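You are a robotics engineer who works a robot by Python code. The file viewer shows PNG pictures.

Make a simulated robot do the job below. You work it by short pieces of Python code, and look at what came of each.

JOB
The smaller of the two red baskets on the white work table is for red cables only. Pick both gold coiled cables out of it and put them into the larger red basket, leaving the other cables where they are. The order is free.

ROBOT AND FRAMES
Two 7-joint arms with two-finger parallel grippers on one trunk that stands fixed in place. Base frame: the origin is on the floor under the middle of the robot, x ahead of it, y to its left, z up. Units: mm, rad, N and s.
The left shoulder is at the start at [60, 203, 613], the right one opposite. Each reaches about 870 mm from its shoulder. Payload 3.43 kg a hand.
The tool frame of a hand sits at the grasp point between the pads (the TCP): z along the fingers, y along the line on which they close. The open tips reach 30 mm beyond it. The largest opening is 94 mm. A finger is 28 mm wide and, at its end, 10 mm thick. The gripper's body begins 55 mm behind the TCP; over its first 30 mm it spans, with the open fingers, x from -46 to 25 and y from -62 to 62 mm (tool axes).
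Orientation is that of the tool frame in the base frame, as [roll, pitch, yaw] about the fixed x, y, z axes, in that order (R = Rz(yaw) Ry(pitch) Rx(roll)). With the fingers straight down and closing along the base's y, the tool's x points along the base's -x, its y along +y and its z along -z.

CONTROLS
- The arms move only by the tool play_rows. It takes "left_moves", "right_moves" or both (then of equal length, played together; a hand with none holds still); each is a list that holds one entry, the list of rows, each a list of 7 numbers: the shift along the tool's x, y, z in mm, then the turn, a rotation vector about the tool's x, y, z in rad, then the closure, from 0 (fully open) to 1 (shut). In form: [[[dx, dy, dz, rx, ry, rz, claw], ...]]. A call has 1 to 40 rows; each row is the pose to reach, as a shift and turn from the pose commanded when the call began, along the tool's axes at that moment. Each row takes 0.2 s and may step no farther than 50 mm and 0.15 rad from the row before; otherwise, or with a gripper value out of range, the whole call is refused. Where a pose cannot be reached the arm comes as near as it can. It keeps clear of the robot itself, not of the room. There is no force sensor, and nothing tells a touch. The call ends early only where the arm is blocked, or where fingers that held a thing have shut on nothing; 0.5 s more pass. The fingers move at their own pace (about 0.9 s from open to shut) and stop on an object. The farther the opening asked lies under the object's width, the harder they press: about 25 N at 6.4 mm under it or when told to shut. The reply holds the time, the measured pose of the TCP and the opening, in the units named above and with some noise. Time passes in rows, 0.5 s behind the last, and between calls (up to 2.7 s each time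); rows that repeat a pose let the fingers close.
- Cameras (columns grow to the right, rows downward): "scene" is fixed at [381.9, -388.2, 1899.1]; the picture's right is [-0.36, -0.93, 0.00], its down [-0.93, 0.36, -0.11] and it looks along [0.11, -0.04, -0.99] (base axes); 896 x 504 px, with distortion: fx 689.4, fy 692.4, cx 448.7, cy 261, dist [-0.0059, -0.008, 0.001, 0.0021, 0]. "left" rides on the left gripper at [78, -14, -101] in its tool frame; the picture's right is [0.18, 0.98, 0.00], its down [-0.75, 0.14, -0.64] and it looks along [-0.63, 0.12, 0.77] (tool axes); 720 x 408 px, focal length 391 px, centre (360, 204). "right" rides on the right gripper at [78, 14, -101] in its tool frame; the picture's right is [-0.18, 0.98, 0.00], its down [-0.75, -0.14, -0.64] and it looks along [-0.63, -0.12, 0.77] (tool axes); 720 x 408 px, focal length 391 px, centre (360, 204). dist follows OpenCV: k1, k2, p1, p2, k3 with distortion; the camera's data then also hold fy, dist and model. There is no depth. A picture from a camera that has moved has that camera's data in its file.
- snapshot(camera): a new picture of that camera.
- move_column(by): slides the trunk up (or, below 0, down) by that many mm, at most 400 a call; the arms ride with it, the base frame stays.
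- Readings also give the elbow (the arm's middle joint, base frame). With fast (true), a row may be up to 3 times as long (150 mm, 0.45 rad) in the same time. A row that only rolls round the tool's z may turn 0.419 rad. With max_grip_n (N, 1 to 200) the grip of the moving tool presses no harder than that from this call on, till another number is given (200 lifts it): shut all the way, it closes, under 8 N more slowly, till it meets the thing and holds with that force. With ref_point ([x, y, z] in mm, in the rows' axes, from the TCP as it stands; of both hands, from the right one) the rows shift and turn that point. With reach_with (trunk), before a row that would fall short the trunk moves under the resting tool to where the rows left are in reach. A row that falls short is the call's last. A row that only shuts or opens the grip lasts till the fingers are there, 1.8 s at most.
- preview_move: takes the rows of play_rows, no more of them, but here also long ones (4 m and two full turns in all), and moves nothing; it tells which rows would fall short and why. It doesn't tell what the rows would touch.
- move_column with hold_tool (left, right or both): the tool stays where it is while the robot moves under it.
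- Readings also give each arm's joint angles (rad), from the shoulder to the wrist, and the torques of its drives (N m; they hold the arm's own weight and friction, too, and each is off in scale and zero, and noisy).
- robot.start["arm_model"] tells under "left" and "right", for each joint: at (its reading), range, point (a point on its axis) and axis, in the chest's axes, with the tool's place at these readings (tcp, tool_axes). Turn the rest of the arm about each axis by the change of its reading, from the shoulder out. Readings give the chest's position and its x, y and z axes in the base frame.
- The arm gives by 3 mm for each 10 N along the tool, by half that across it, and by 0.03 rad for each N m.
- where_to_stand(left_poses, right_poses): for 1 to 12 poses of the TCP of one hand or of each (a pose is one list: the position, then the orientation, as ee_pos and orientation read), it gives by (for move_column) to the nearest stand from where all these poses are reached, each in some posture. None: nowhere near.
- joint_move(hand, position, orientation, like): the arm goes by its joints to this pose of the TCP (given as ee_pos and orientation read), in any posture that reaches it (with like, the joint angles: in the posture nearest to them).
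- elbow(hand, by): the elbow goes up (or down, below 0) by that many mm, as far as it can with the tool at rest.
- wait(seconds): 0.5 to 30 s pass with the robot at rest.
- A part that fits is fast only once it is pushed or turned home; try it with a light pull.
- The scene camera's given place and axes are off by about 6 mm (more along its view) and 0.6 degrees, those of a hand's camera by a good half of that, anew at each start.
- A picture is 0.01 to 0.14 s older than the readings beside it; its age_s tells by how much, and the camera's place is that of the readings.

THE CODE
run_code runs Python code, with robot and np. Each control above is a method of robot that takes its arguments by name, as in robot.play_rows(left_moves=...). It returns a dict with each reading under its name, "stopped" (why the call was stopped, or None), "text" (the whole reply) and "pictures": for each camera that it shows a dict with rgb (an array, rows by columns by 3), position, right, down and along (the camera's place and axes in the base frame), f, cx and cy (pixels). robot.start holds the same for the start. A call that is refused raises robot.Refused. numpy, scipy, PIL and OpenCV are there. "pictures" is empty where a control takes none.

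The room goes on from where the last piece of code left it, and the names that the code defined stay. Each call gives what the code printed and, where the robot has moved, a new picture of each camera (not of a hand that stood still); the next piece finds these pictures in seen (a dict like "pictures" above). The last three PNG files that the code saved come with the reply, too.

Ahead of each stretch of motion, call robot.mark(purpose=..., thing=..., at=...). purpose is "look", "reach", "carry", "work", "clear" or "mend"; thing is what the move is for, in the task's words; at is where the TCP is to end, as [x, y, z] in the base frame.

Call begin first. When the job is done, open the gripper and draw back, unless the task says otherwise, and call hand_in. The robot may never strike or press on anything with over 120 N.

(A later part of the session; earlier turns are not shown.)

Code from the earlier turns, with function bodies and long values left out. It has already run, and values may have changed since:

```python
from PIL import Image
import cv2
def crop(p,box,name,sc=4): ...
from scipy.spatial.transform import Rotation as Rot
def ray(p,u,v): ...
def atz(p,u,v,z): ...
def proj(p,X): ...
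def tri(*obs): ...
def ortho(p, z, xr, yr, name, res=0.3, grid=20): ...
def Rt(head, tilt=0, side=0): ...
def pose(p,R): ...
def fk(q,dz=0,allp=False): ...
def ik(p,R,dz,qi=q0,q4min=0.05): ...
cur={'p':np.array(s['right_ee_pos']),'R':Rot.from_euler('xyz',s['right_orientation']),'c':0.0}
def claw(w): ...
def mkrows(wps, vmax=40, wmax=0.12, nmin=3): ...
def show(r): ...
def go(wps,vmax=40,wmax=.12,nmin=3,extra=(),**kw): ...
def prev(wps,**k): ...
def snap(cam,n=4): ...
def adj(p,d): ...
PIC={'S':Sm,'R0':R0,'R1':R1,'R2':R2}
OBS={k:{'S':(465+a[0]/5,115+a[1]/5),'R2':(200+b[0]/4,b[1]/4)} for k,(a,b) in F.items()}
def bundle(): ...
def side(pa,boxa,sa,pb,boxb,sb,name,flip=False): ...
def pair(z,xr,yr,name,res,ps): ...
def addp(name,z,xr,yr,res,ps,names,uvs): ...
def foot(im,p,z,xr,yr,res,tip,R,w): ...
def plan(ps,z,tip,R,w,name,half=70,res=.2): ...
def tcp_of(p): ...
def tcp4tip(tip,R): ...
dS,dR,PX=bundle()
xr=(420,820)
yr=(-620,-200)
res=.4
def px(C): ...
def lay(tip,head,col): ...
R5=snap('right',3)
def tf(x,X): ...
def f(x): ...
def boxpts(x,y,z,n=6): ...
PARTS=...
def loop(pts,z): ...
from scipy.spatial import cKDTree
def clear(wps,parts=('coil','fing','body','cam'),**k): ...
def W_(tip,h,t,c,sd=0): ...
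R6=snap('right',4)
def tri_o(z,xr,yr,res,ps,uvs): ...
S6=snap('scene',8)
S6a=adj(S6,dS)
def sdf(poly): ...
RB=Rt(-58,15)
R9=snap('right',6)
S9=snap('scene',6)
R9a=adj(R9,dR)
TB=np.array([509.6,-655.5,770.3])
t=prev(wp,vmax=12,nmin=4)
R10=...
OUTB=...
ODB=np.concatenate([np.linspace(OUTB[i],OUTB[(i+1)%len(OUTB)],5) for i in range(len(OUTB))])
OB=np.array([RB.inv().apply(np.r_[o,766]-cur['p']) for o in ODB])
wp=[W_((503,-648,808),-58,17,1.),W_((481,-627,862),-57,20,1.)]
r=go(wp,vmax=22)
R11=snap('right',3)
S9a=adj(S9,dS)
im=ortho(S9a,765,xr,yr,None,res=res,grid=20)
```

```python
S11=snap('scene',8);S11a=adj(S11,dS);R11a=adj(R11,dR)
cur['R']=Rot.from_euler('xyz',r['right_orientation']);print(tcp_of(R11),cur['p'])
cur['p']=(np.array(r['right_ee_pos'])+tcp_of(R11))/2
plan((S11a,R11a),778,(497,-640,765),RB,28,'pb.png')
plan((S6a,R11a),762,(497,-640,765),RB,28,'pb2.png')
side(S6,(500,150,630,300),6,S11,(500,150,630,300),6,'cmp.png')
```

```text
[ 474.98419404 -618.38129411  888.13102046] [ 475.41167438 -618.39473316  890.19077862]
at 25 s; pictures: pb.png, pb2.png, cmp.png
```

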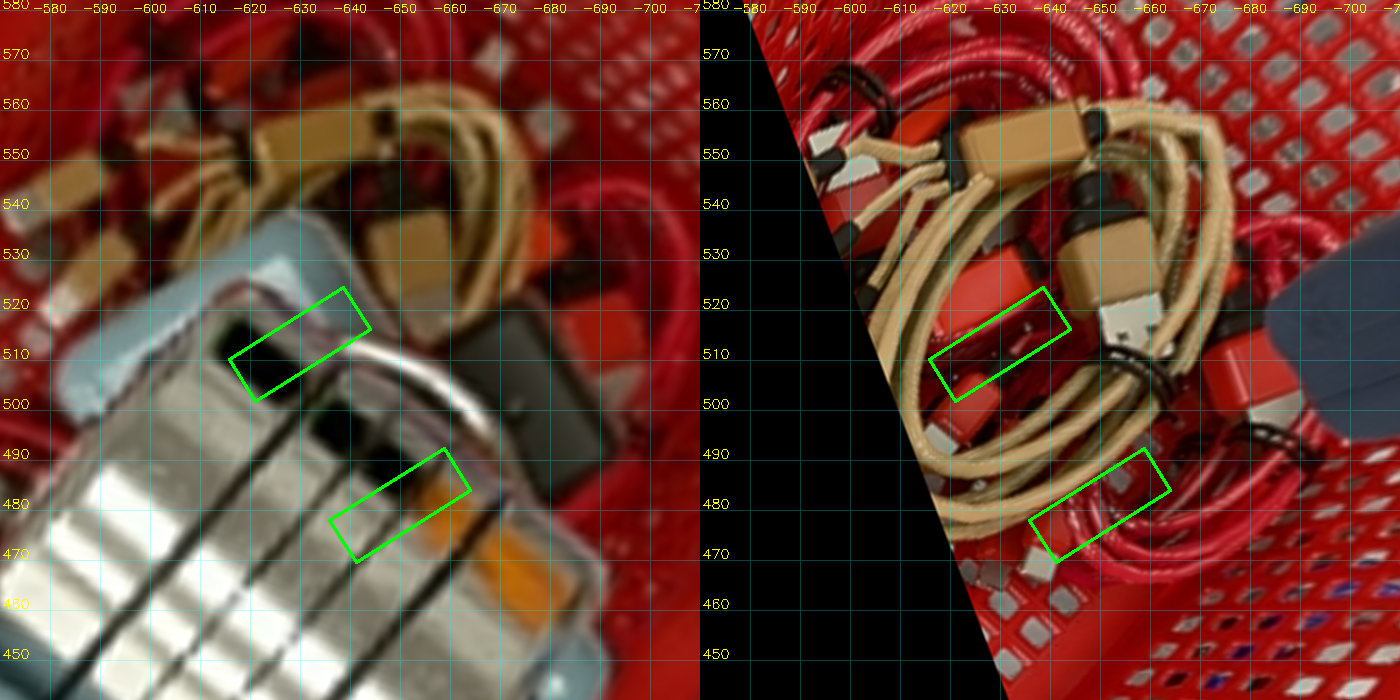

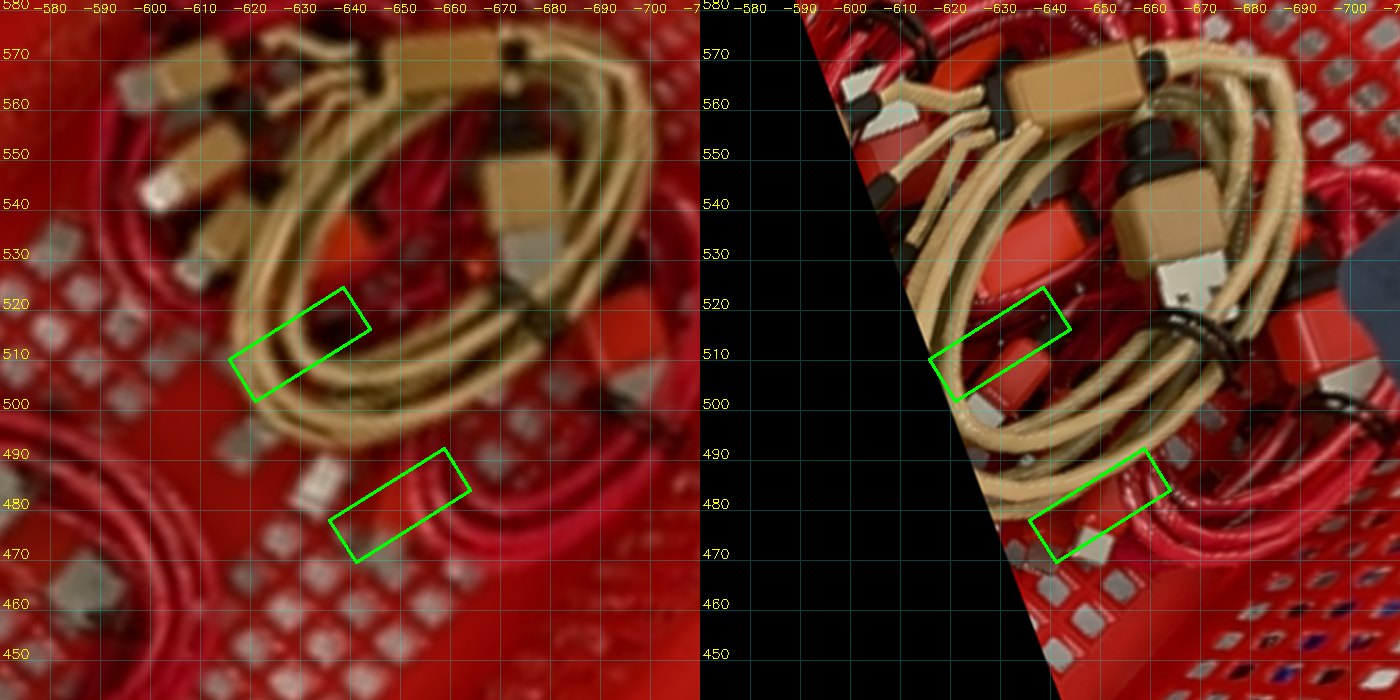

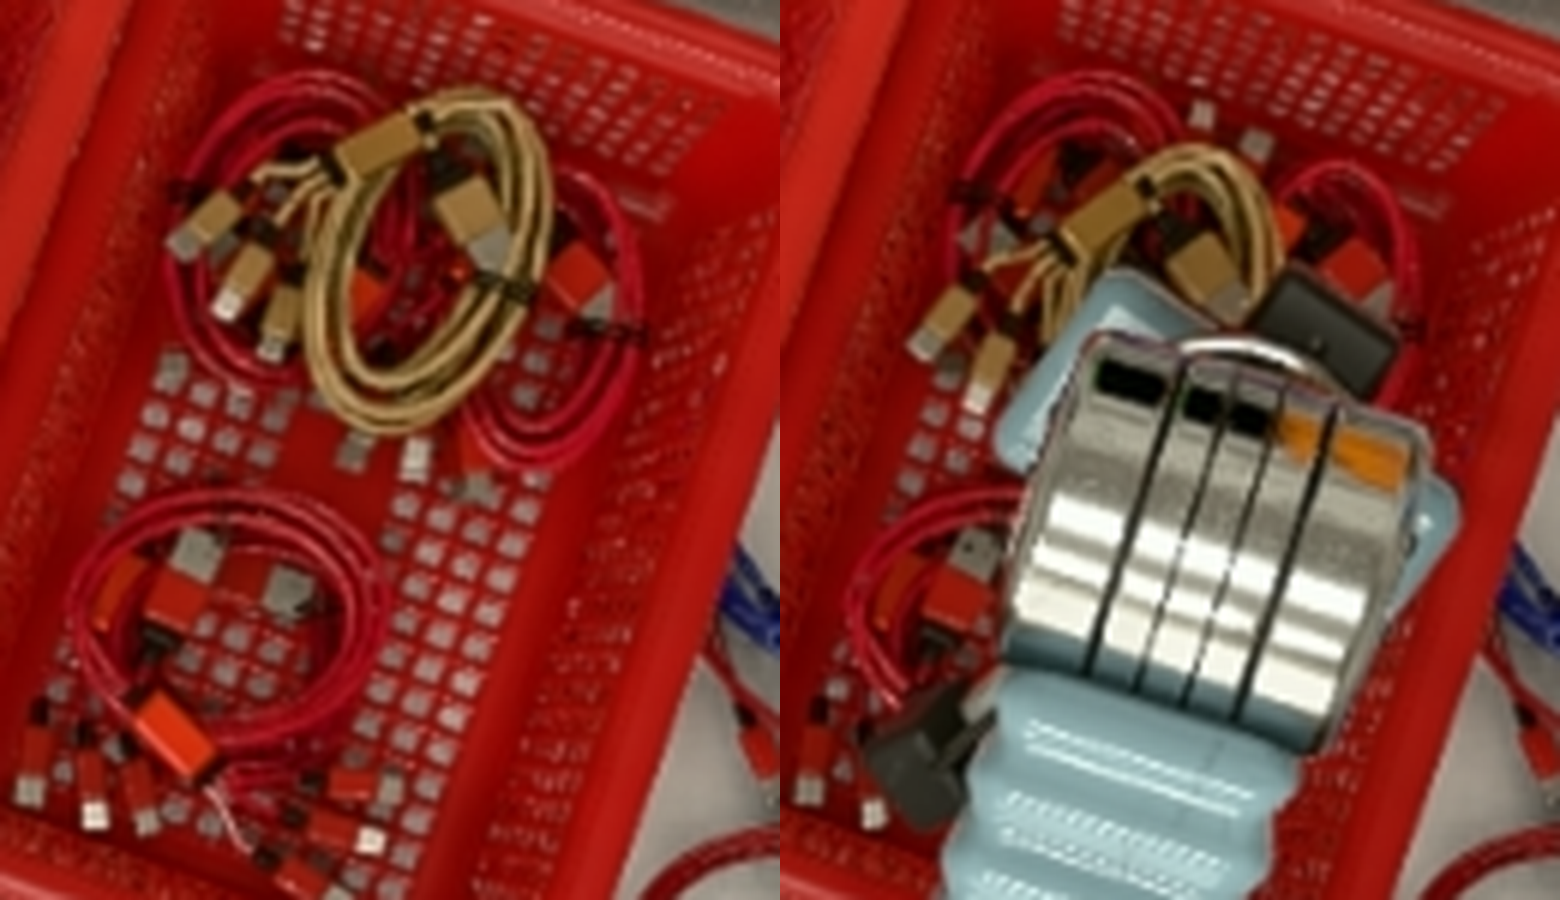

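```python
PIC.update(R9=R9,R10=R10,R11=R11,R6=R6)
c9=lambda u,v:(220+u/4,20+v/4);c10=lambda u,v:(220+u/3,20+v/3)
OBS['redtie']['R11']=c10(335,255)
OBS['redo']={'R9':c9(248,155),'R11':c10(302,27),'R2':(345.75,172),'R3':(220+657/4,40+718/4)}
OBS['redw2']['R9']=c9(413,92)
OBS['Bin']['R9']=c9(921,42);OBS['Bmid']['R9']=c9(1107,42);OBS['Bout']['R9']=c9(1319,80);OBS['Bspl']['R9']=c9(1003,515);OBS['Btie']['R9']=c9(572,520)
dS,dR,PX=bundle()
for k in ('Atie','Aspl','Amid','redw','redtie','redo','redw2','redusb','Bin','Bmid','Bout','Bspl','Btie','Busb','fl1','fl3'): print(k,PX[k],tri(*[(adj(PIC[c],dR),*uv) for c,uv in OBS[k].items() if c[0]=='R']) if sum(c[0]=='R' for c in OBS[k])>1 else '')
A_={k:adj(p,dS if k[0]=='S' else dR) for k,p in dict(PIC,S6=S6,S11=S11,R5=R5).items()}
print(proj(A_['R10'],[PX['redo'],PX['redw2']]),c10(161,203),c10(303,152))
for z in (762,768):
    pair(z,(450,550),(-700,-605),'z%d.png'%z,.2,[dict(A_[k],cx=A_[k]['cx']-.5,cy=A_[k]['cy']-.5) for k in ('S6','R2','R9','R11')])
```

```text
cam [-0.9  0.7 21.7 -0.2 -4.5 14.   1.4 -0.1 -2.4  1.5  1.4 -1.5] rms 0.62 tips [ 1.1 -0.4  2.1  0.8 -0.4 -0.2  0.1 -0.5]
Atie [ 434.7 -594.1  782.7] (array([ 435.9, -595.5,  780.1]), [0.1, 0.1])
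Aspl [ 486.5 -580.4  781.2] (array([ 485.6, -580. ,  781.8]), [0.3, 0.3])
Amid [ 473.9 -524.3  776.4] (array([ 473.8, -524.2,  776.4]), [0.5, 0.4, 0.2])
redw [ 395.3 -577.5  762.1] (array([ 395.2, -577.9,  761.4]), [0.0, 0.0])
redtie [ 496.2 -694.2  769.3] (array([ 493.8, -691.1,  772.9]), [0.1, 0.1])
redo [ 471.6 -644.4  766.5] (array([ 471.8, -644.5,  766.4]), [0.2, 0.9, 0.5, 0.7])
redw2 [ 485.1 -631.6  767. ] (array([ 485.3, -631.9,  766.4]), [0.1, 0.1])
redusb [ 515.  -693.2  762.5] 
Bin [ 526.8 -606.3  773.8] (array([ 526.8, -606.2,  773.7]), [0.8, 0.7, 0.4, 0.4])
Bmid [ 541.8 -599.3  776.4] (array([ 541.7, -599.2,  776.5]), [0.8, 0.6, 0.3, 0.3])
Bout [ 560.8 -594.4  779.7] (array([ 560.7, -594.3,  780. ]), [0.2, 0.2])
Bspl [ 565.3 -652.6  782.4] (array([ 563.4, -651.1,  784. ]), [0.7, 0.3, 0.8])
Btie [ 517.1 -669.8  782.1] (array([ 516.5, -669.7,  782.7]), [0.4, 0.4])
Busb [ 541.4 -669.6  777.5] 
fl1 [ 468.4 -665.2  743.7] 
fl3 [ 446.5 -645.1  742.5] 
[[271.9898116   86.81991094]
 [320.40794843  68.92144604]] (273.6666666666667, 87.66666666666667) (321.0, 70.66666666666666)
at 25 s; pictures: z762.png, z768.png
```

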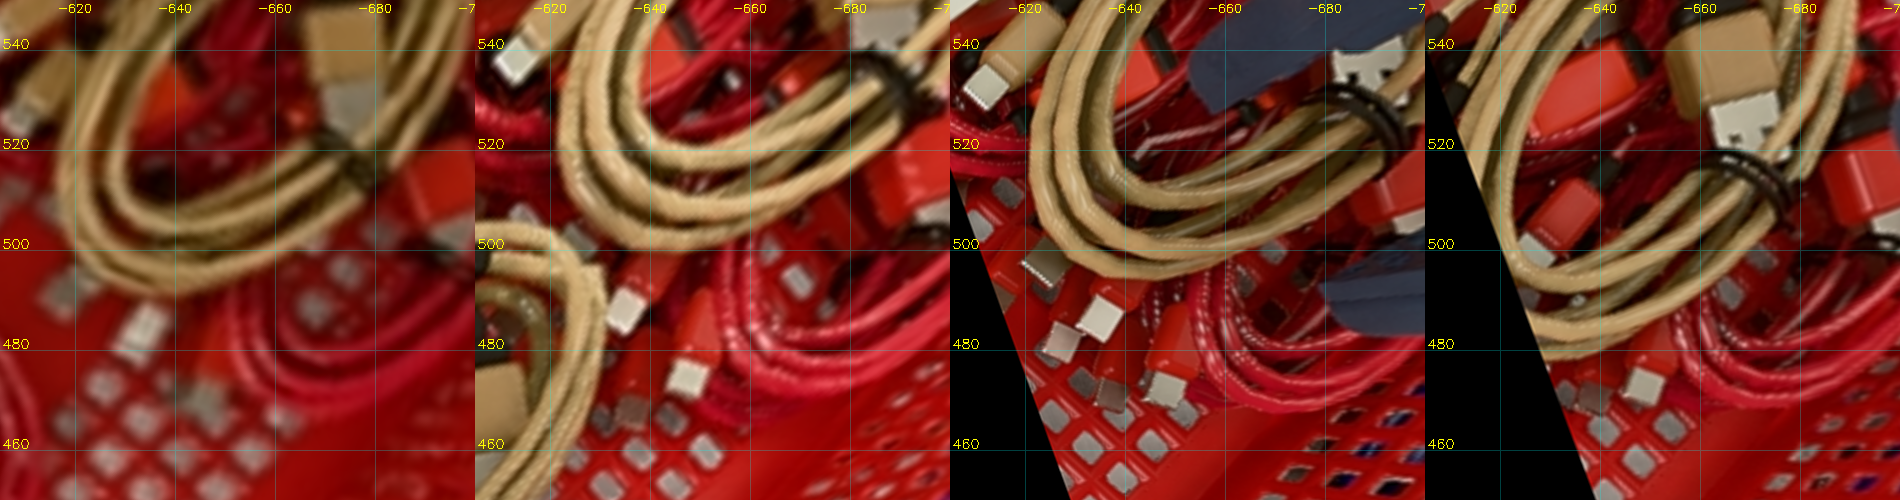

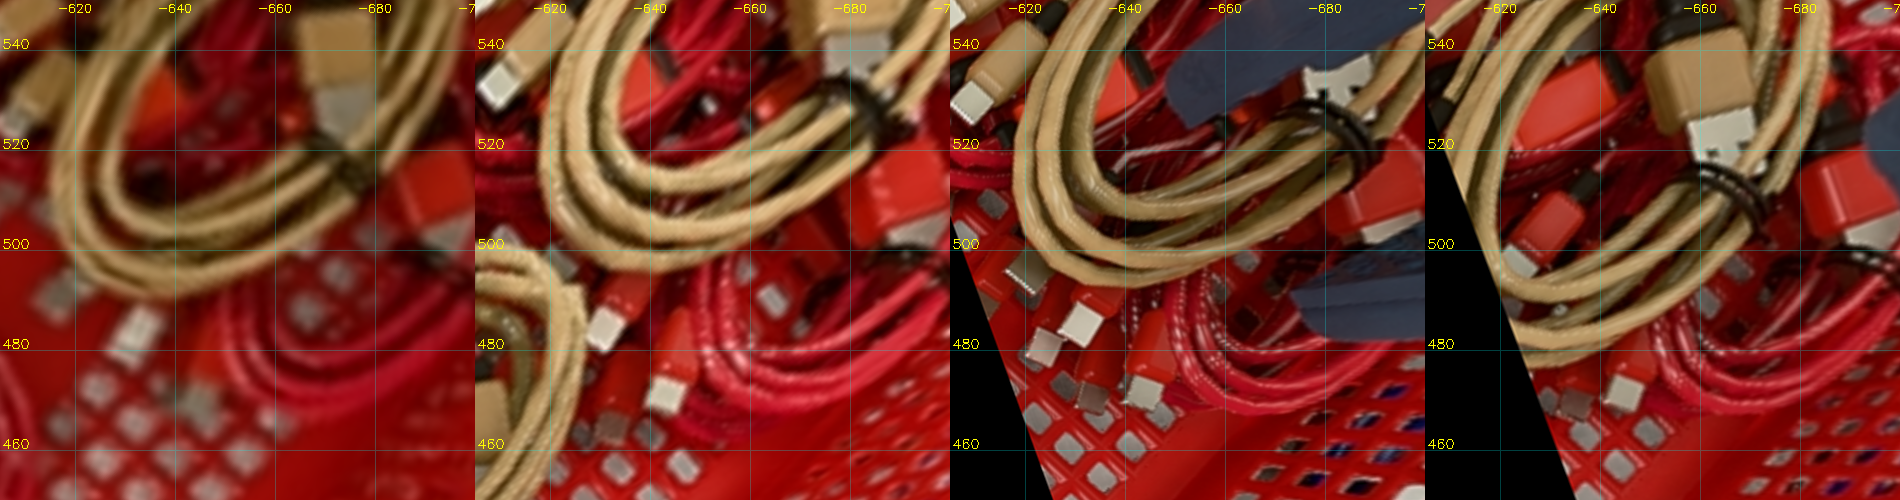

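```python
S6a,S11a,R11a,R9a=A_['S6'],A_['S11'],A_['R11'],A_['R9'];Sa=A_['S']
old=[(377,146),(467,205),(184,243),(228,305),(425,124)];new=[(1102,214),(1199,262),(925,343),(979,397),(1146,186)]
Po=np.array([atz(S6a,500+u/6,150+v/6,779)[:2] for u,v in old]);Pn=np.array([atz(S11a,500+(u-780)/6,150+v/6,779)[:2] for u,v in new])
zo=(Po-Po.mean(0))@[1,1j];zn=(Pn-Pn.mean(0))@[1,1j];rot=np.vdot(zo,zn);print('scale',abs(rot)/np.vdot(zo,zo).real,'turn',np.degrees(np.angle(rot)));rot/=abs(rot)
hull=[(167,243),(183,260),(218,315),(262,358),(310,392),(335,424),(375,437),(420,428),(470,392),(520,320),(548,240),(556,190),(548,135),(510,95),(465,85),(410,112),(340,146),(262,168),(215,192)]
Ho=np.array([atz(S6a,500+u/6,150+v/6,778)[:2] for u,v in hull]);zz=((Ho-Po.mean(0))@[1,1j])*rot;Hn=np.c_[zz.real,zz.imag]+Pn.mean(0)
for h in range(-100,-45,5):
    y=Rt(h).apply([0,1,0])[:2];d=Hn@y;print(h,(d.max()-d.min()).round(1),Hn[d.argmax()].round(),Hn[d.argmin()].round())
def plan2(ps,z,tip,R,w,name,xr=(450,600),yr=(-705,-555),res=.2):
    o=[]
    for p in ps:
        p=dict(p,cx=p['cx']-.5,cy=p['cy']-.5);im=foot(ortho(p,z,xr,yr,None,res=res,grid=10),p,z,xr,yr,res,np.array(tip,float),R,w)
        cv2.polylines(im,[np.stack([(yr[1]-Hn[:,1])/res,(xr[1]-Hn[:,0])/res],1).astype(np.int32)],True,(255,255,255),1);o.append(im)
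    Image.fromarray(np.hstack(o)).save(name)
plan2((S11a,R11a),779,(515,-634,769),Rt(-80,13),94,'pb.png')
for z in (840,850): pair(z,(480,700),(-660,-440),'rim%d.png'%z,.45,(Sa,A_['R2'],A_['R5'],R11a))
```

```text
scale 1.0048888591077838 turn 8.888191487973407
-100 94.9 [ 564. -660.] [ 476. -612.]
-95 91.8 [ 564. -660.] [ 476. -612.]
-90 88.4 [ 564. -660.] [ 475. -625.]
-85 85.0 [ 564. -660.] [ 475. -625.]
-80 81.6 [ 554. -600.] [ 475. -625.]
-75 82.4 [ 550. -586.] [ 475. -625.]
-70 83.6 [ 550. -586.] [ 475. -625.]
-65 84.9 [ 550. -586.] [ 482. -640.]
-60 86.3 [ 550. -586.] [ 482. -640.]
-55 87.4 [ 540. -570.] [ 482. -640.]
-50 89.2 [ 540. -570.] [ 482. -640.]
at 25 s; pictures: pb.png, rim840.png, rim850.png
```

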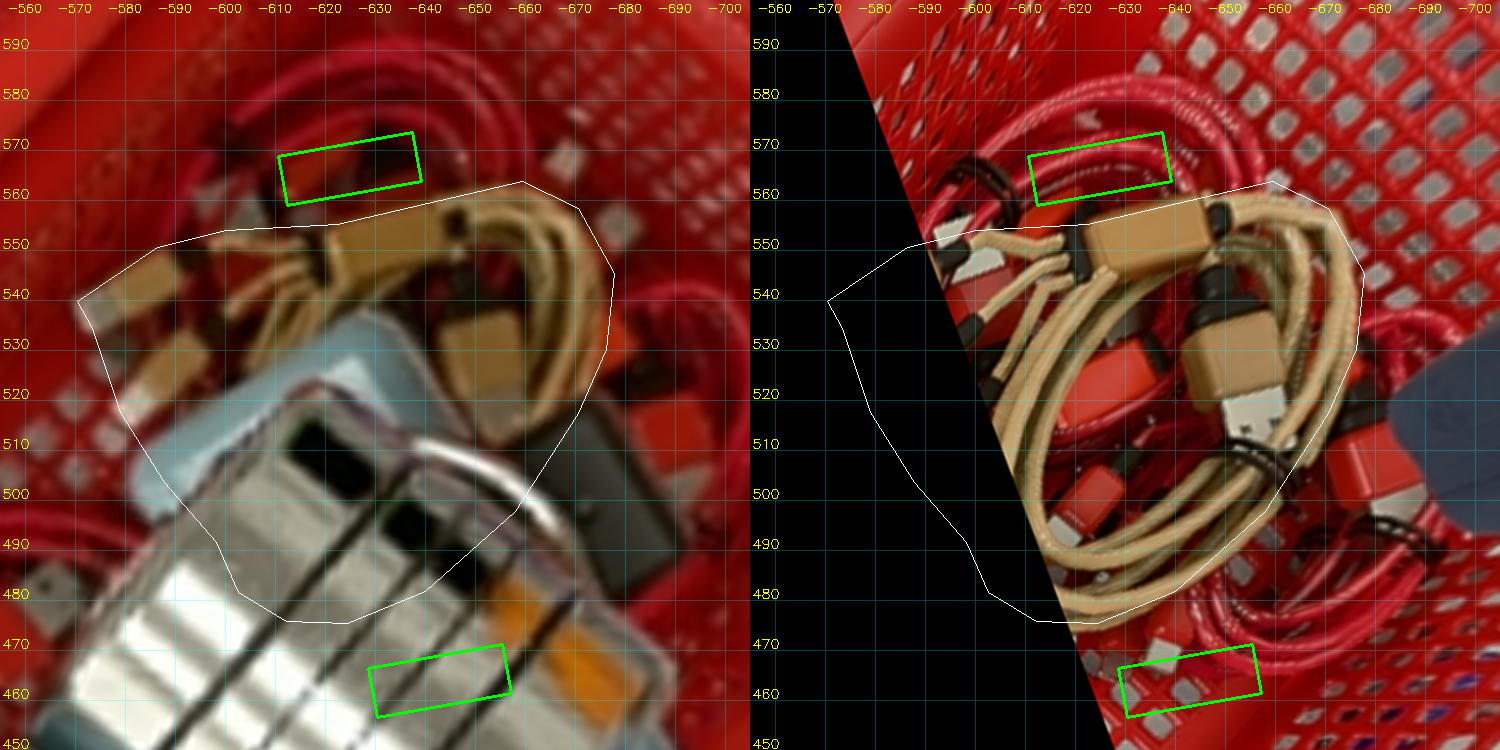

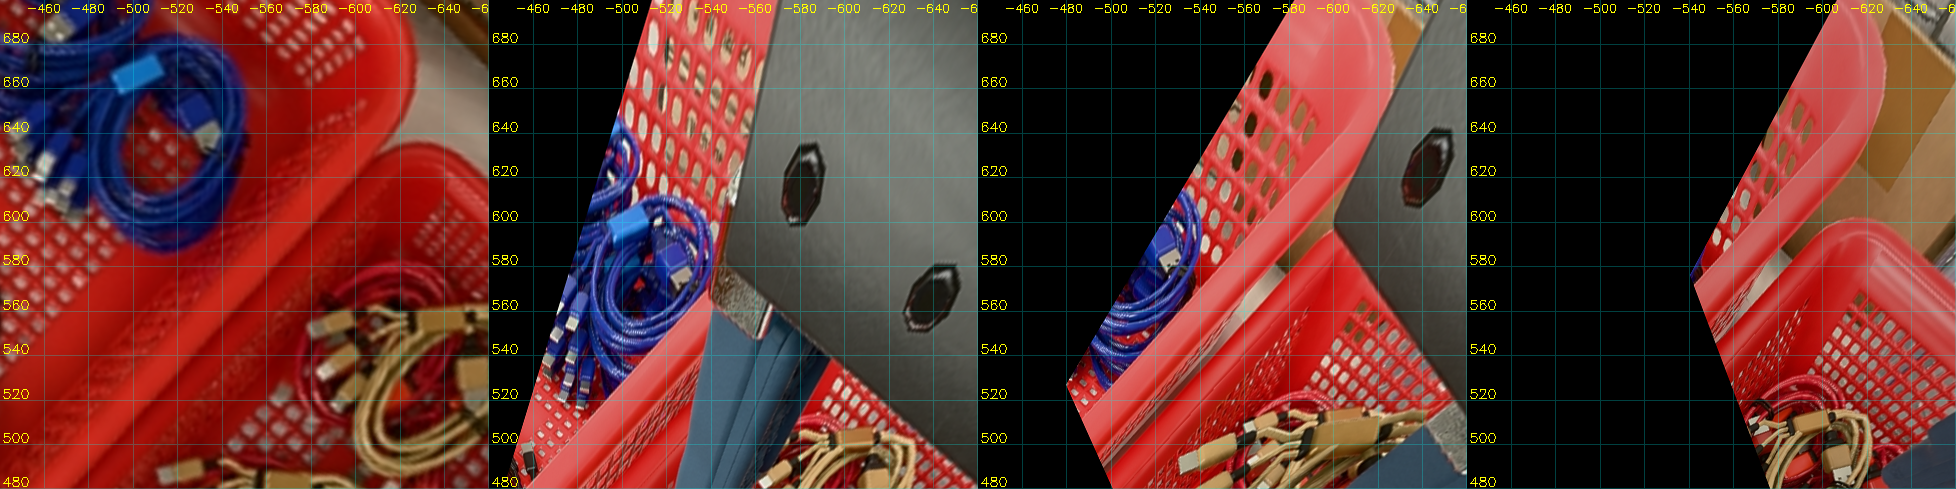

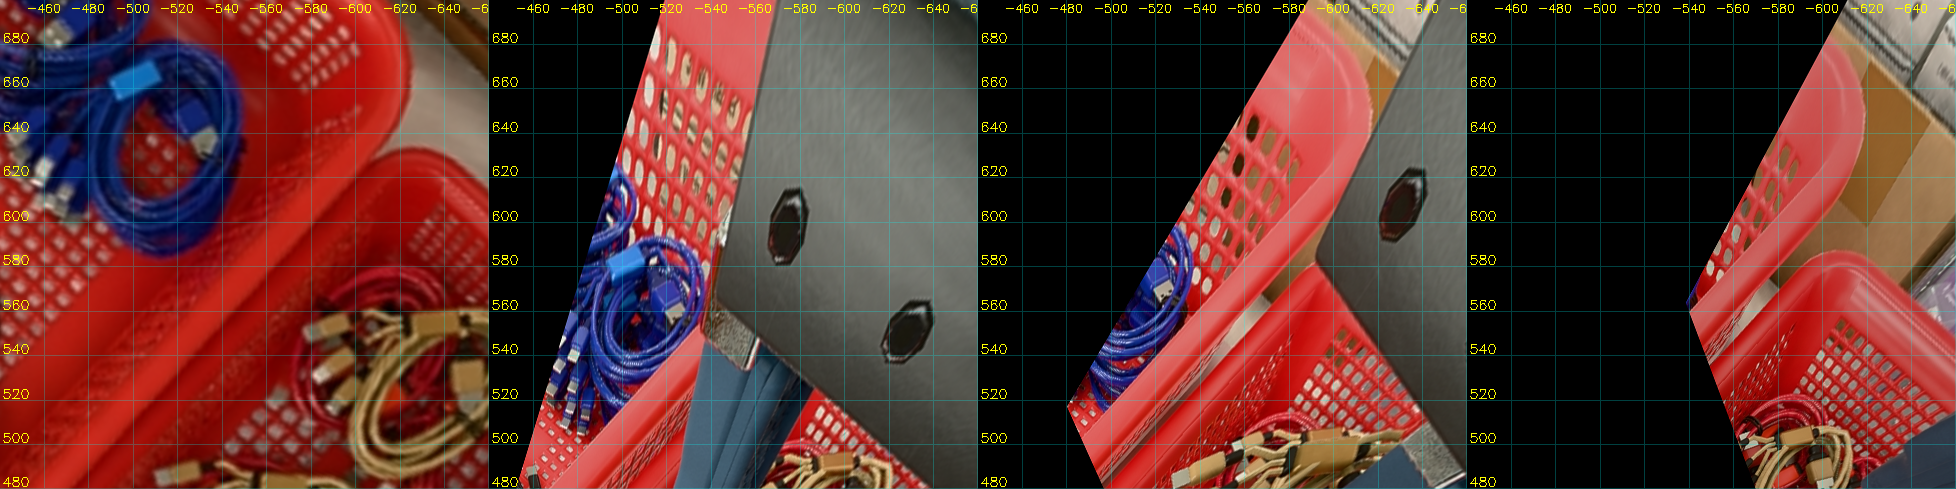

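```python
print(proj(A_['R10'],[PX[k] for k in ('Bin','Bmid','Bout','Bspl')]).round(),[c10(696,102),c10(853,98),c10(1038,130),c10(768,500)])
RIML=loop([(295+u/4,45+v/4) for u,v in [(78,790),(85,860),(140,912),(560,1062),(650,1030),(705,900),(922,310),(915,250),(870,205),(460,62),(390,75),(335,135)]],840);KL=cKDTree(RIML)
RC=Rt(-82,13,-2);print(RC.as_matrix().round(3))
TC=np.array([516,-629,768.])
print('reach',np.linalg.norm(TC+RC.apply([0,0,-235])-[61,-203,694]))
RC2=Rt(-82,13,2);print('reach',np.linalg.norm(TC+RC2.apply([0,0,-235])-[61,-203,694]),RC2.apply([0,47,0]))
plan2((S11a,R11a),779,TC,RC,94,'pb.png')
```

```text
[[475.  55.]
 [532.  56.]
 [595.  67.]
 [491. 189.]] [(452.0, 54.0), (504.3333333333333, 52.666666666666664), (566.0, 63.333333333333336), (476.0, 186.66666666666666)]
[[-0.136  0.991 -0.003]
 [ 0.965  0.131 -0.227]
 [-0.225 -0.034 -0.974]]
reach 661.9840859644353
reach 652.216716075581 [46.46289438  6.90254205  1.59823617]
at 25 s; pictures: pb.png
```

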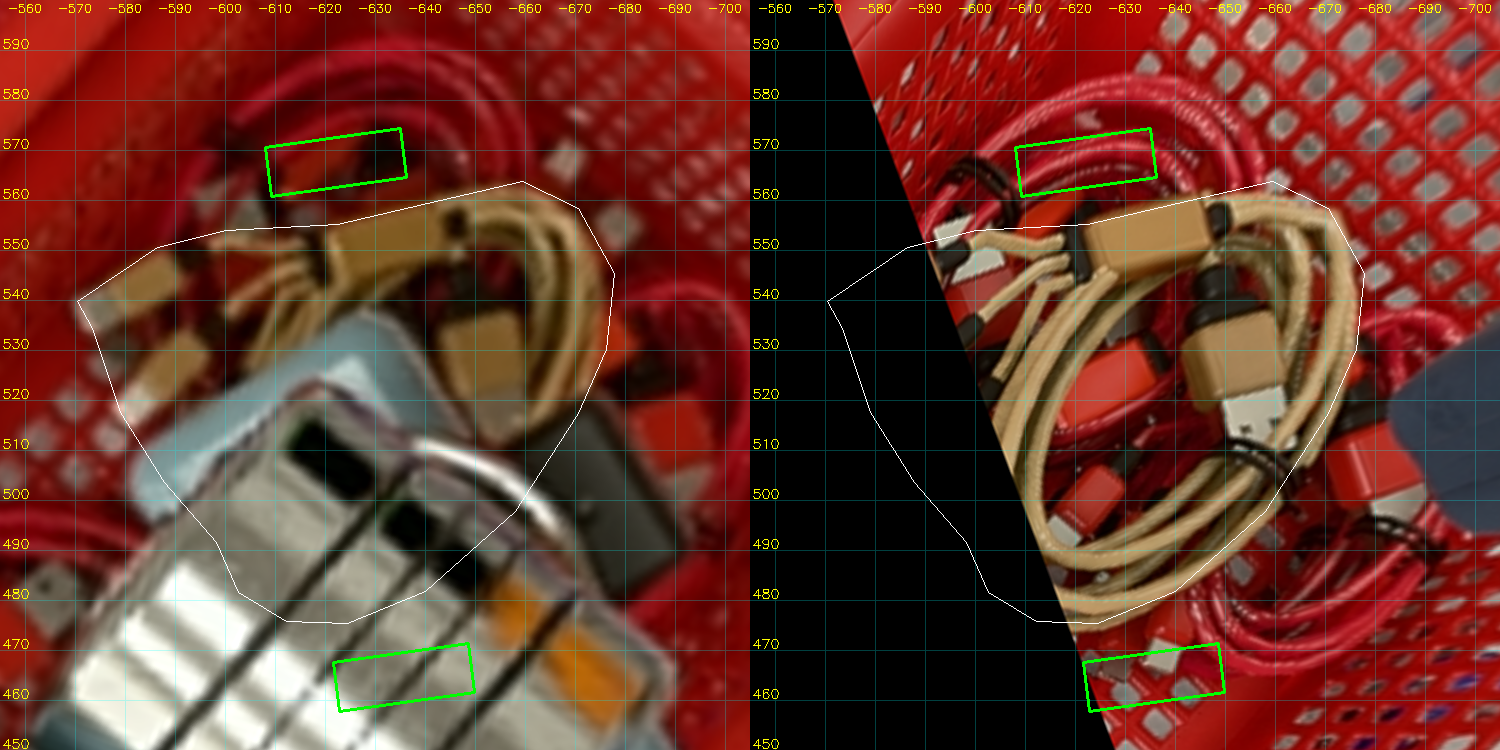

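```python
RC=Rt(-82,13,2)
wp=[W_((503,-620,838),-76,18,0.,3),W_((514,-624,801),-82,15,0.,3)]
cur['c']=0.
clear(wp+[(tcp4tip(TC,RC),RC,0.)],parts=('fing','body','cam'))
t=prev(wp,vmax=22,wmax=.12)
if 'every row' in t:
    robot.mark(purpose='mend',thing='second gold coiled cable, slipped back into the smaller red basket',at=[float(x) for x in tcp4tip(TC,RC)])
    r=go(wp,vmax=22,wmax=.12)
    R12=snap('right',5);print(tcp_of(R12),cur['p']);R12a=adj(R12,dR)
    crop(R12,(180,0,560,260),'r12.png',4)
    plan2((R11a,R12a),779,TC,RC,94,'pb.png');plan2((R11a,R12a),768,TC,RC,94,'pb2.png')
```

```text
{'fingL': 61, 'fingS': 50, 'bodyL': 28, 'bodyS': 35, 'camL': 16, 'camS': 40} reach 654
7 every row is in reach
6 every row is in reach
{'stopped': None, 't': 27.0, 'right_ee_pos': [510.5, -615.7, 831.3], 'right_orientation': [3.09, 0.266, 1.713], 'right_grip_width': 93.8, 'right_joint angles': [0.367, 0.576, -0.321, 0.555, -0.258, 1.593, 0.74], 'right_joint torques': [-5.46, -17.78, 0.13, -6.79, -0.15, -0.39, 0.03], 'right_elbow': [256.5, -382.2, 916.5], 'chest position': [3.2, -0.2, 692.7]}
[ 511.53483785 -616.35772245  830.75534048] [ 511.36606269 -616.54004316  829.93806176]
at 27 s; pictures: scene, right, r12.png, pb.png, pb2.png
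```

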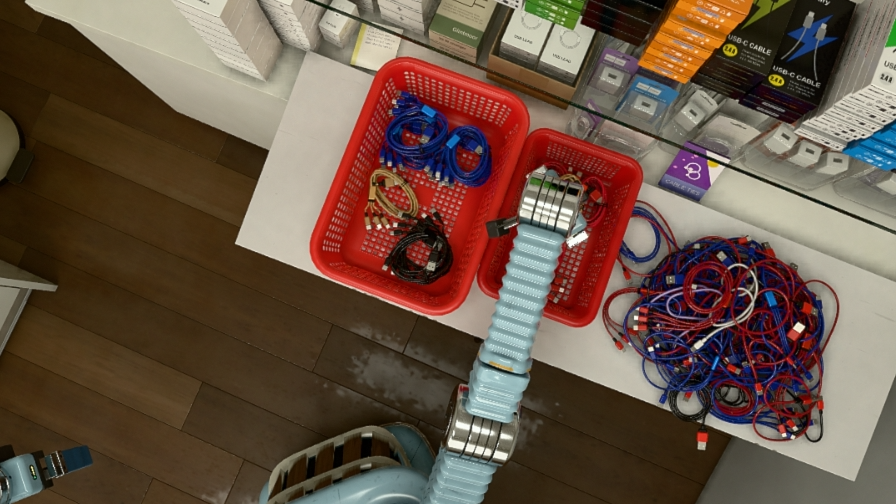

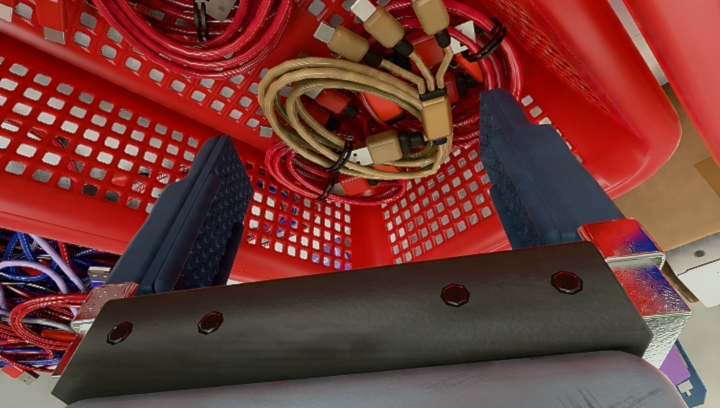

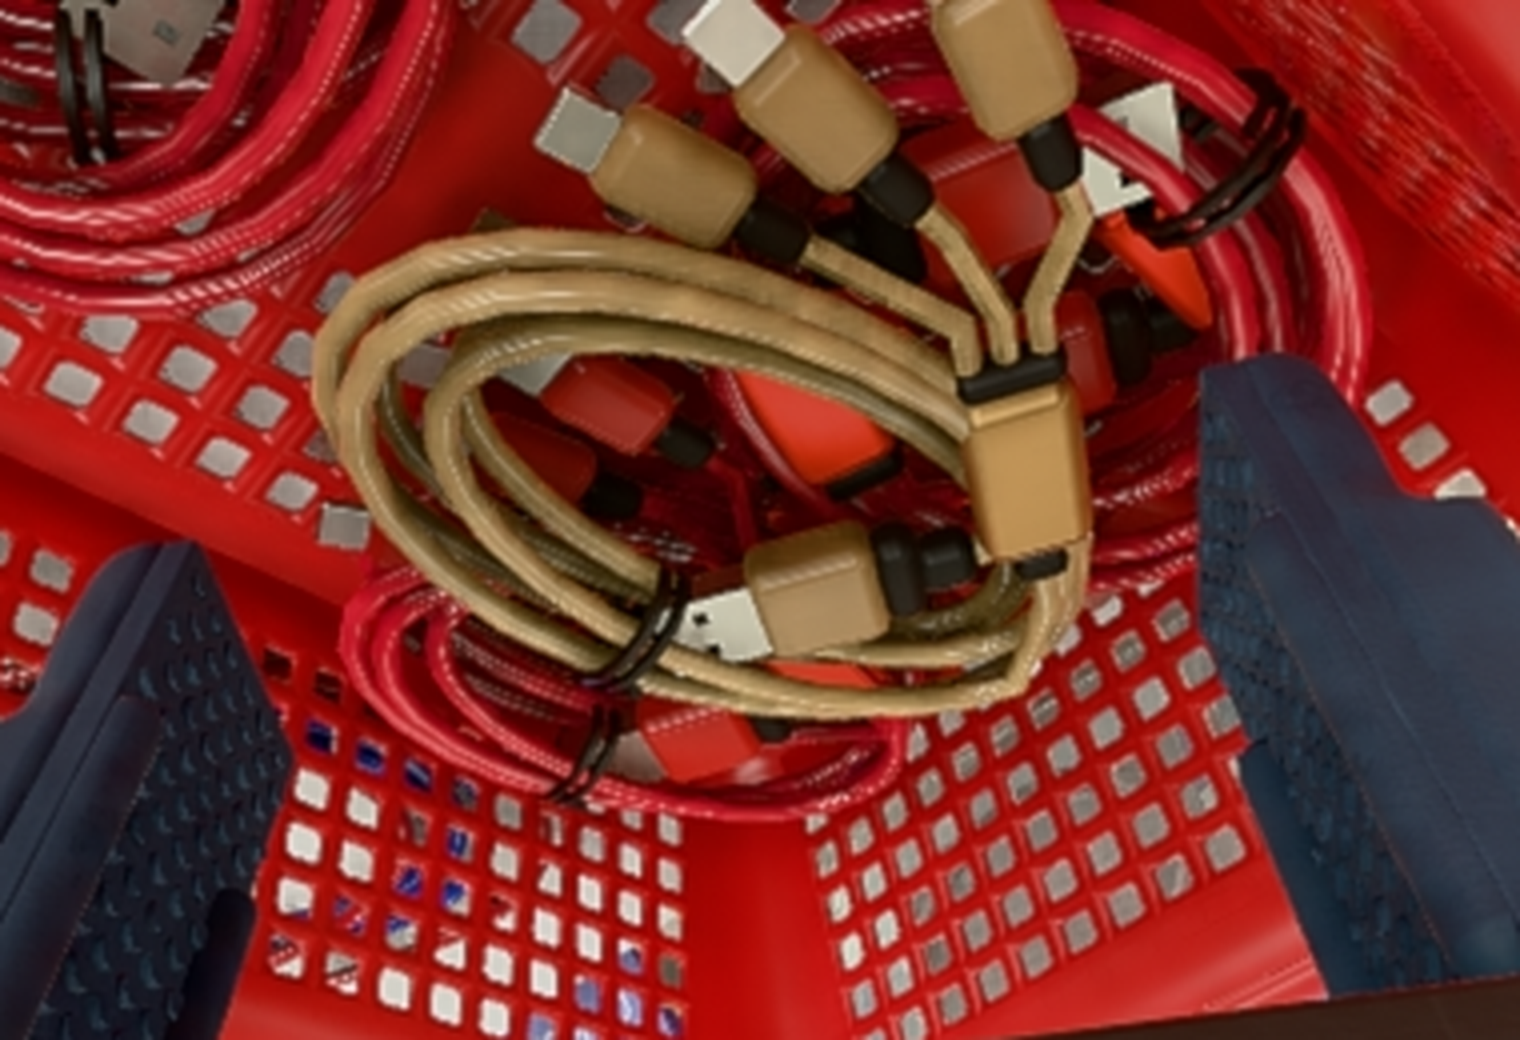

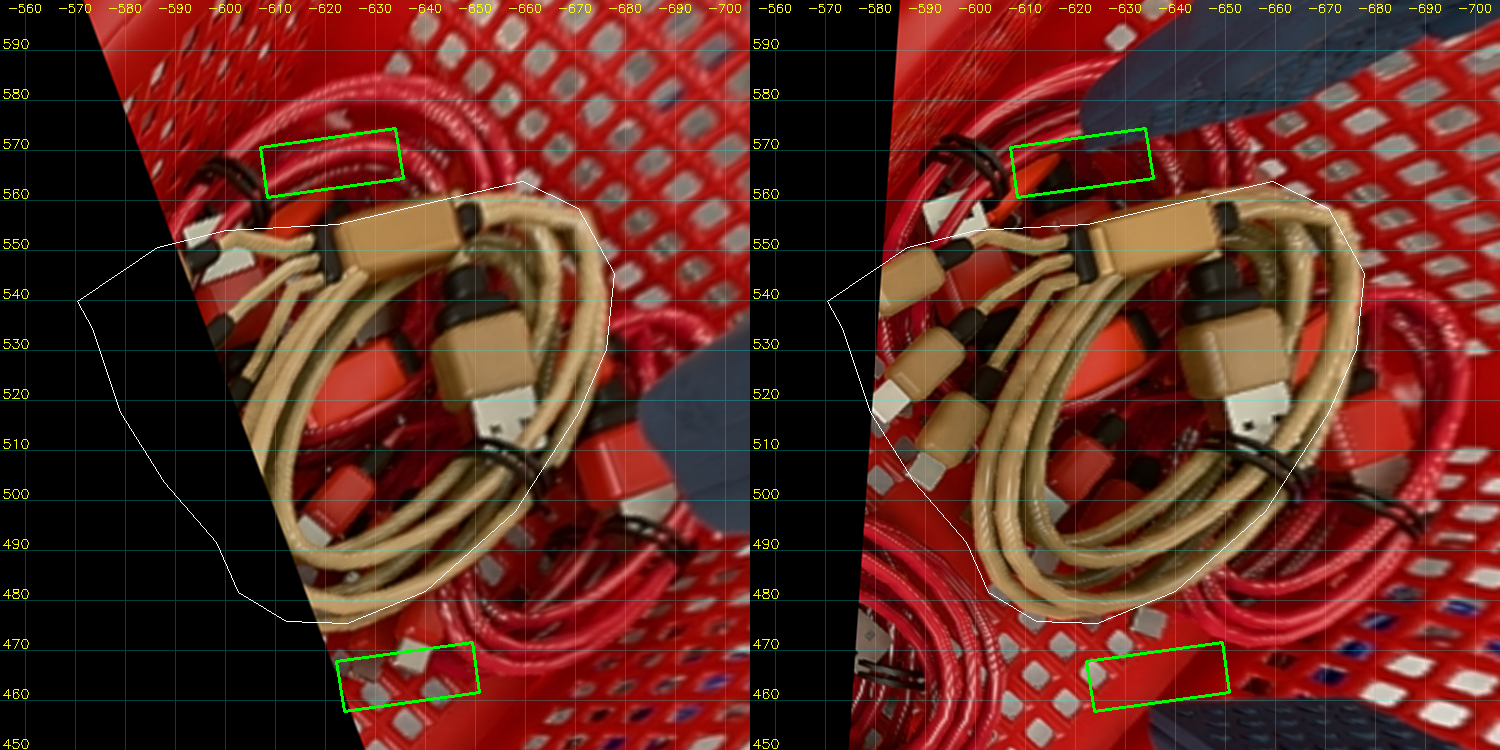

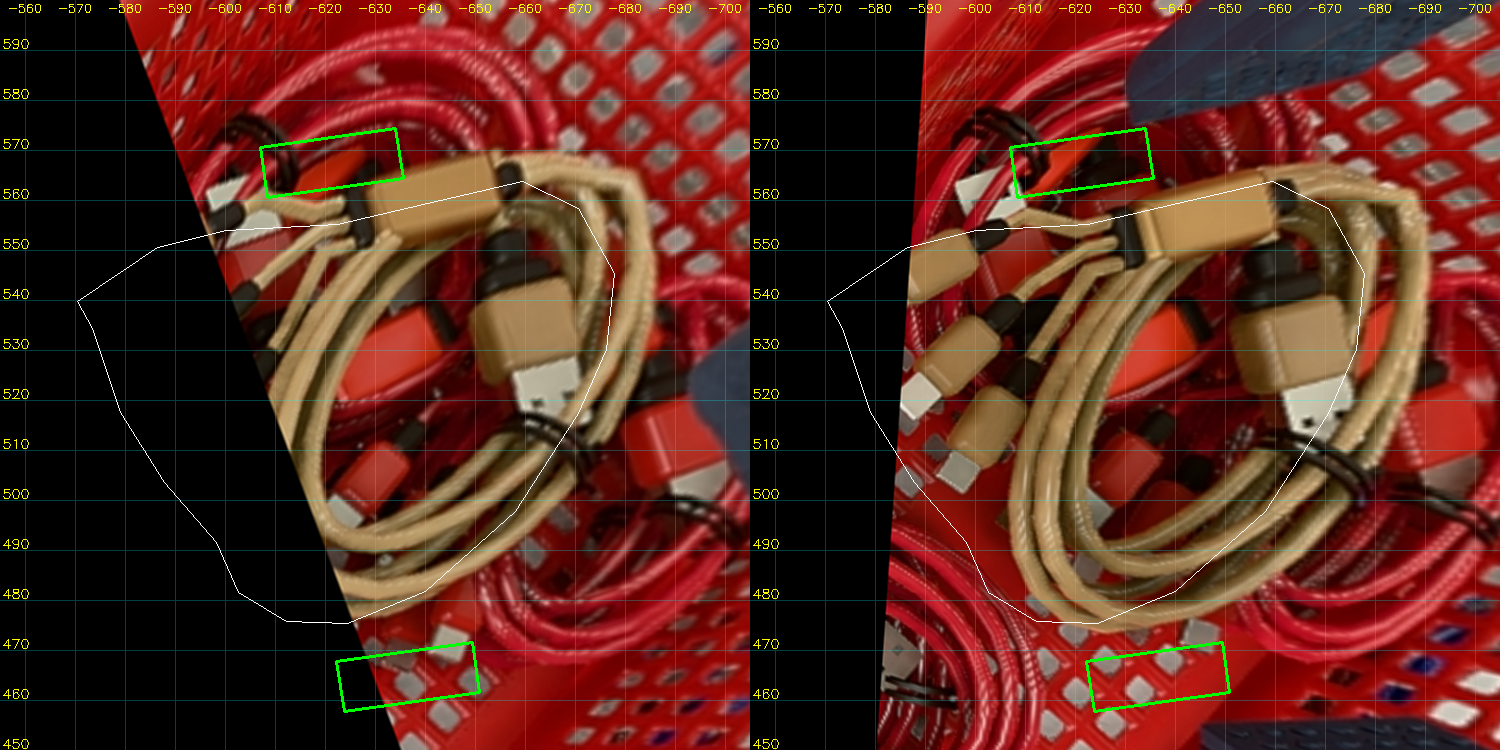

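```python
XR,YR=(450,600),(-705,-555)
for nm,uv_ in {'spl':((397,234),(1158,232)),'cap':((470,219),(1226,216)),'tailbend':((225,238),(985,237)),'usbhole':((504,434),(1248,426)),'tie':((520,455),(1265,452)),'redtie':((235,178),(978,155)),'redplug3':((375,460),(1110,430)),'redo':((412,657),(1150,622))}.items():
    print(nm,tri_o(779,XR,YR,.2,[dict(p,cx=p['cx'],cy=p['cy']) for p in (R11a,R12a)],uv_))
RC=Rt(-83.5,13,2);TC=np.array([516,-630.5,766.])
wp=[(tcp4tip(TC,RC),RC,0.)]
clear(wp,parts=('fing','body','cam'),vmax=12,nmin=4)
plan2((R11a,R12a),777,TC,RC,94,'pb.png')
```

```text
spl (array([ 552.4, -633.4,  781.8]), [0.7, 0.7])
cap (array([ 556.3, -648.8,  780.1]), [0.4, 0.4])
tailbend (array([ 551.3, -599.4,  782.1]), [0.7, 0.7])
usbhole (array([ 515.2, -658.6,  775.7]), [0.0, 0.0])
tie (array([ 509.9, -660.1,  777.6]), [0.2, 0.2])
redtie (array([ 574.5, -608.3,  767. ]), [0.6, 0.6])
redplug3 (array([ 514.8, -639.3,  764.9]), [0.3, 0.3])
redo (array([ 472.3, -647.4,  765.3]), [0.6, 0.6])
{'fingL': 62, 'fingS': 51, 'bodyL': 28, 'bodyS': 33, 'camL': 14, 'camS': 38} reach 655
5 every row is in reach
at 27 s; pictures: scene, pb.png
```

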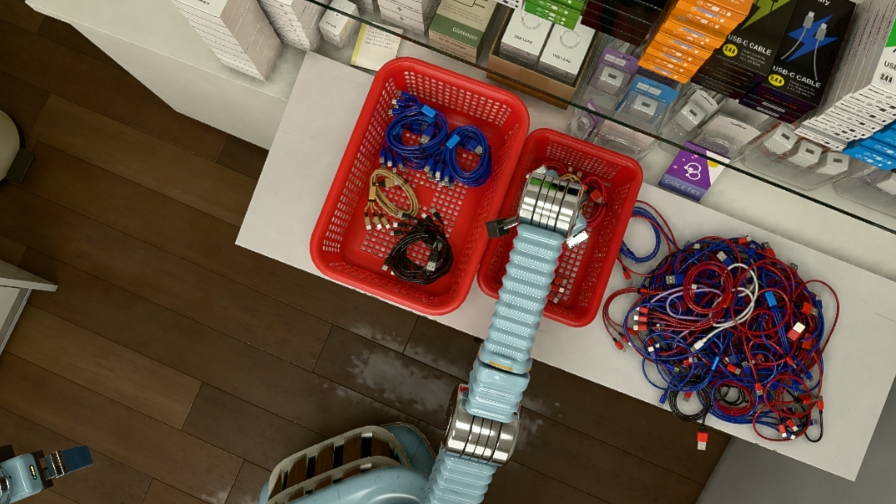

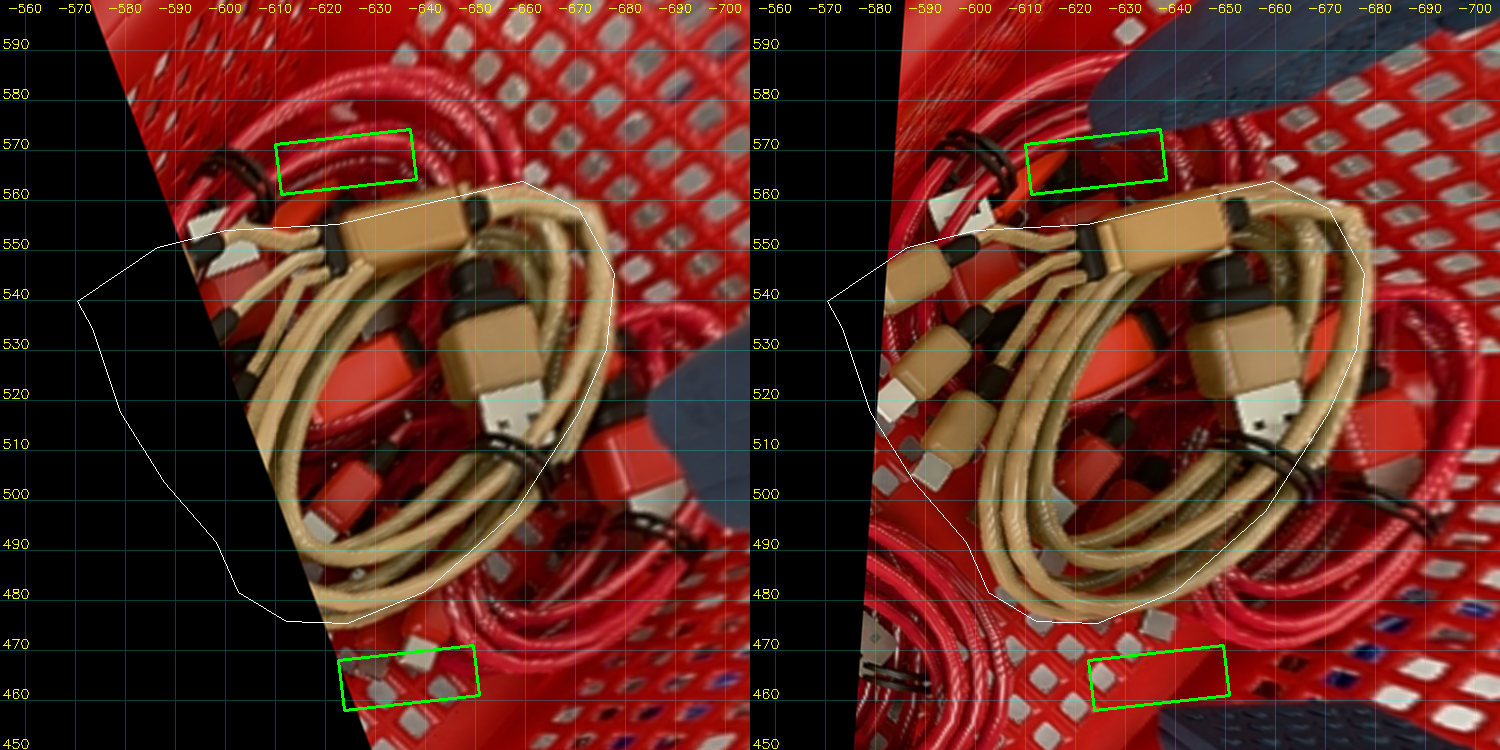

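```python
TC=np.array([516.3,-630.2,766.7]);wp=[(tcp4tip(TC,RC),RC,0.)]
r=go(wp,vmax=12,nmin=4,extra=[claw(50)],max_grip_n=10)
R13=snap('right',4);print(tcp_of(R13),cur['p'])
crop(R13,(180,0,560,260),'r13.png',4)
```

```text
{'stopped': None, 't': 30.6, 'right_ee_pos': [513.5, -622.6, 798.2], 'right_orientation': [3.096, 0.23, 1.685], 'right_grip_width': 74.0, 'right_joint angles': [0.4, 0.604, -0.318, 0.592, -0.23, 1.557, 0.77], 'right_joint torques': [-4.01, -15.39, -0.44, -4.33, -0.35, 0.67, -0.12], 'right_elbow': [261.1, -384.9, 907.1], 'chest position': [3.1, -0.0, 692.8]}
[ 513.88705946 -623.56663601  798.8186849 ] [ 514.49625518 -623.61745556  795.91329515]
at 31 s; pictures: scene, right, r13.png
```

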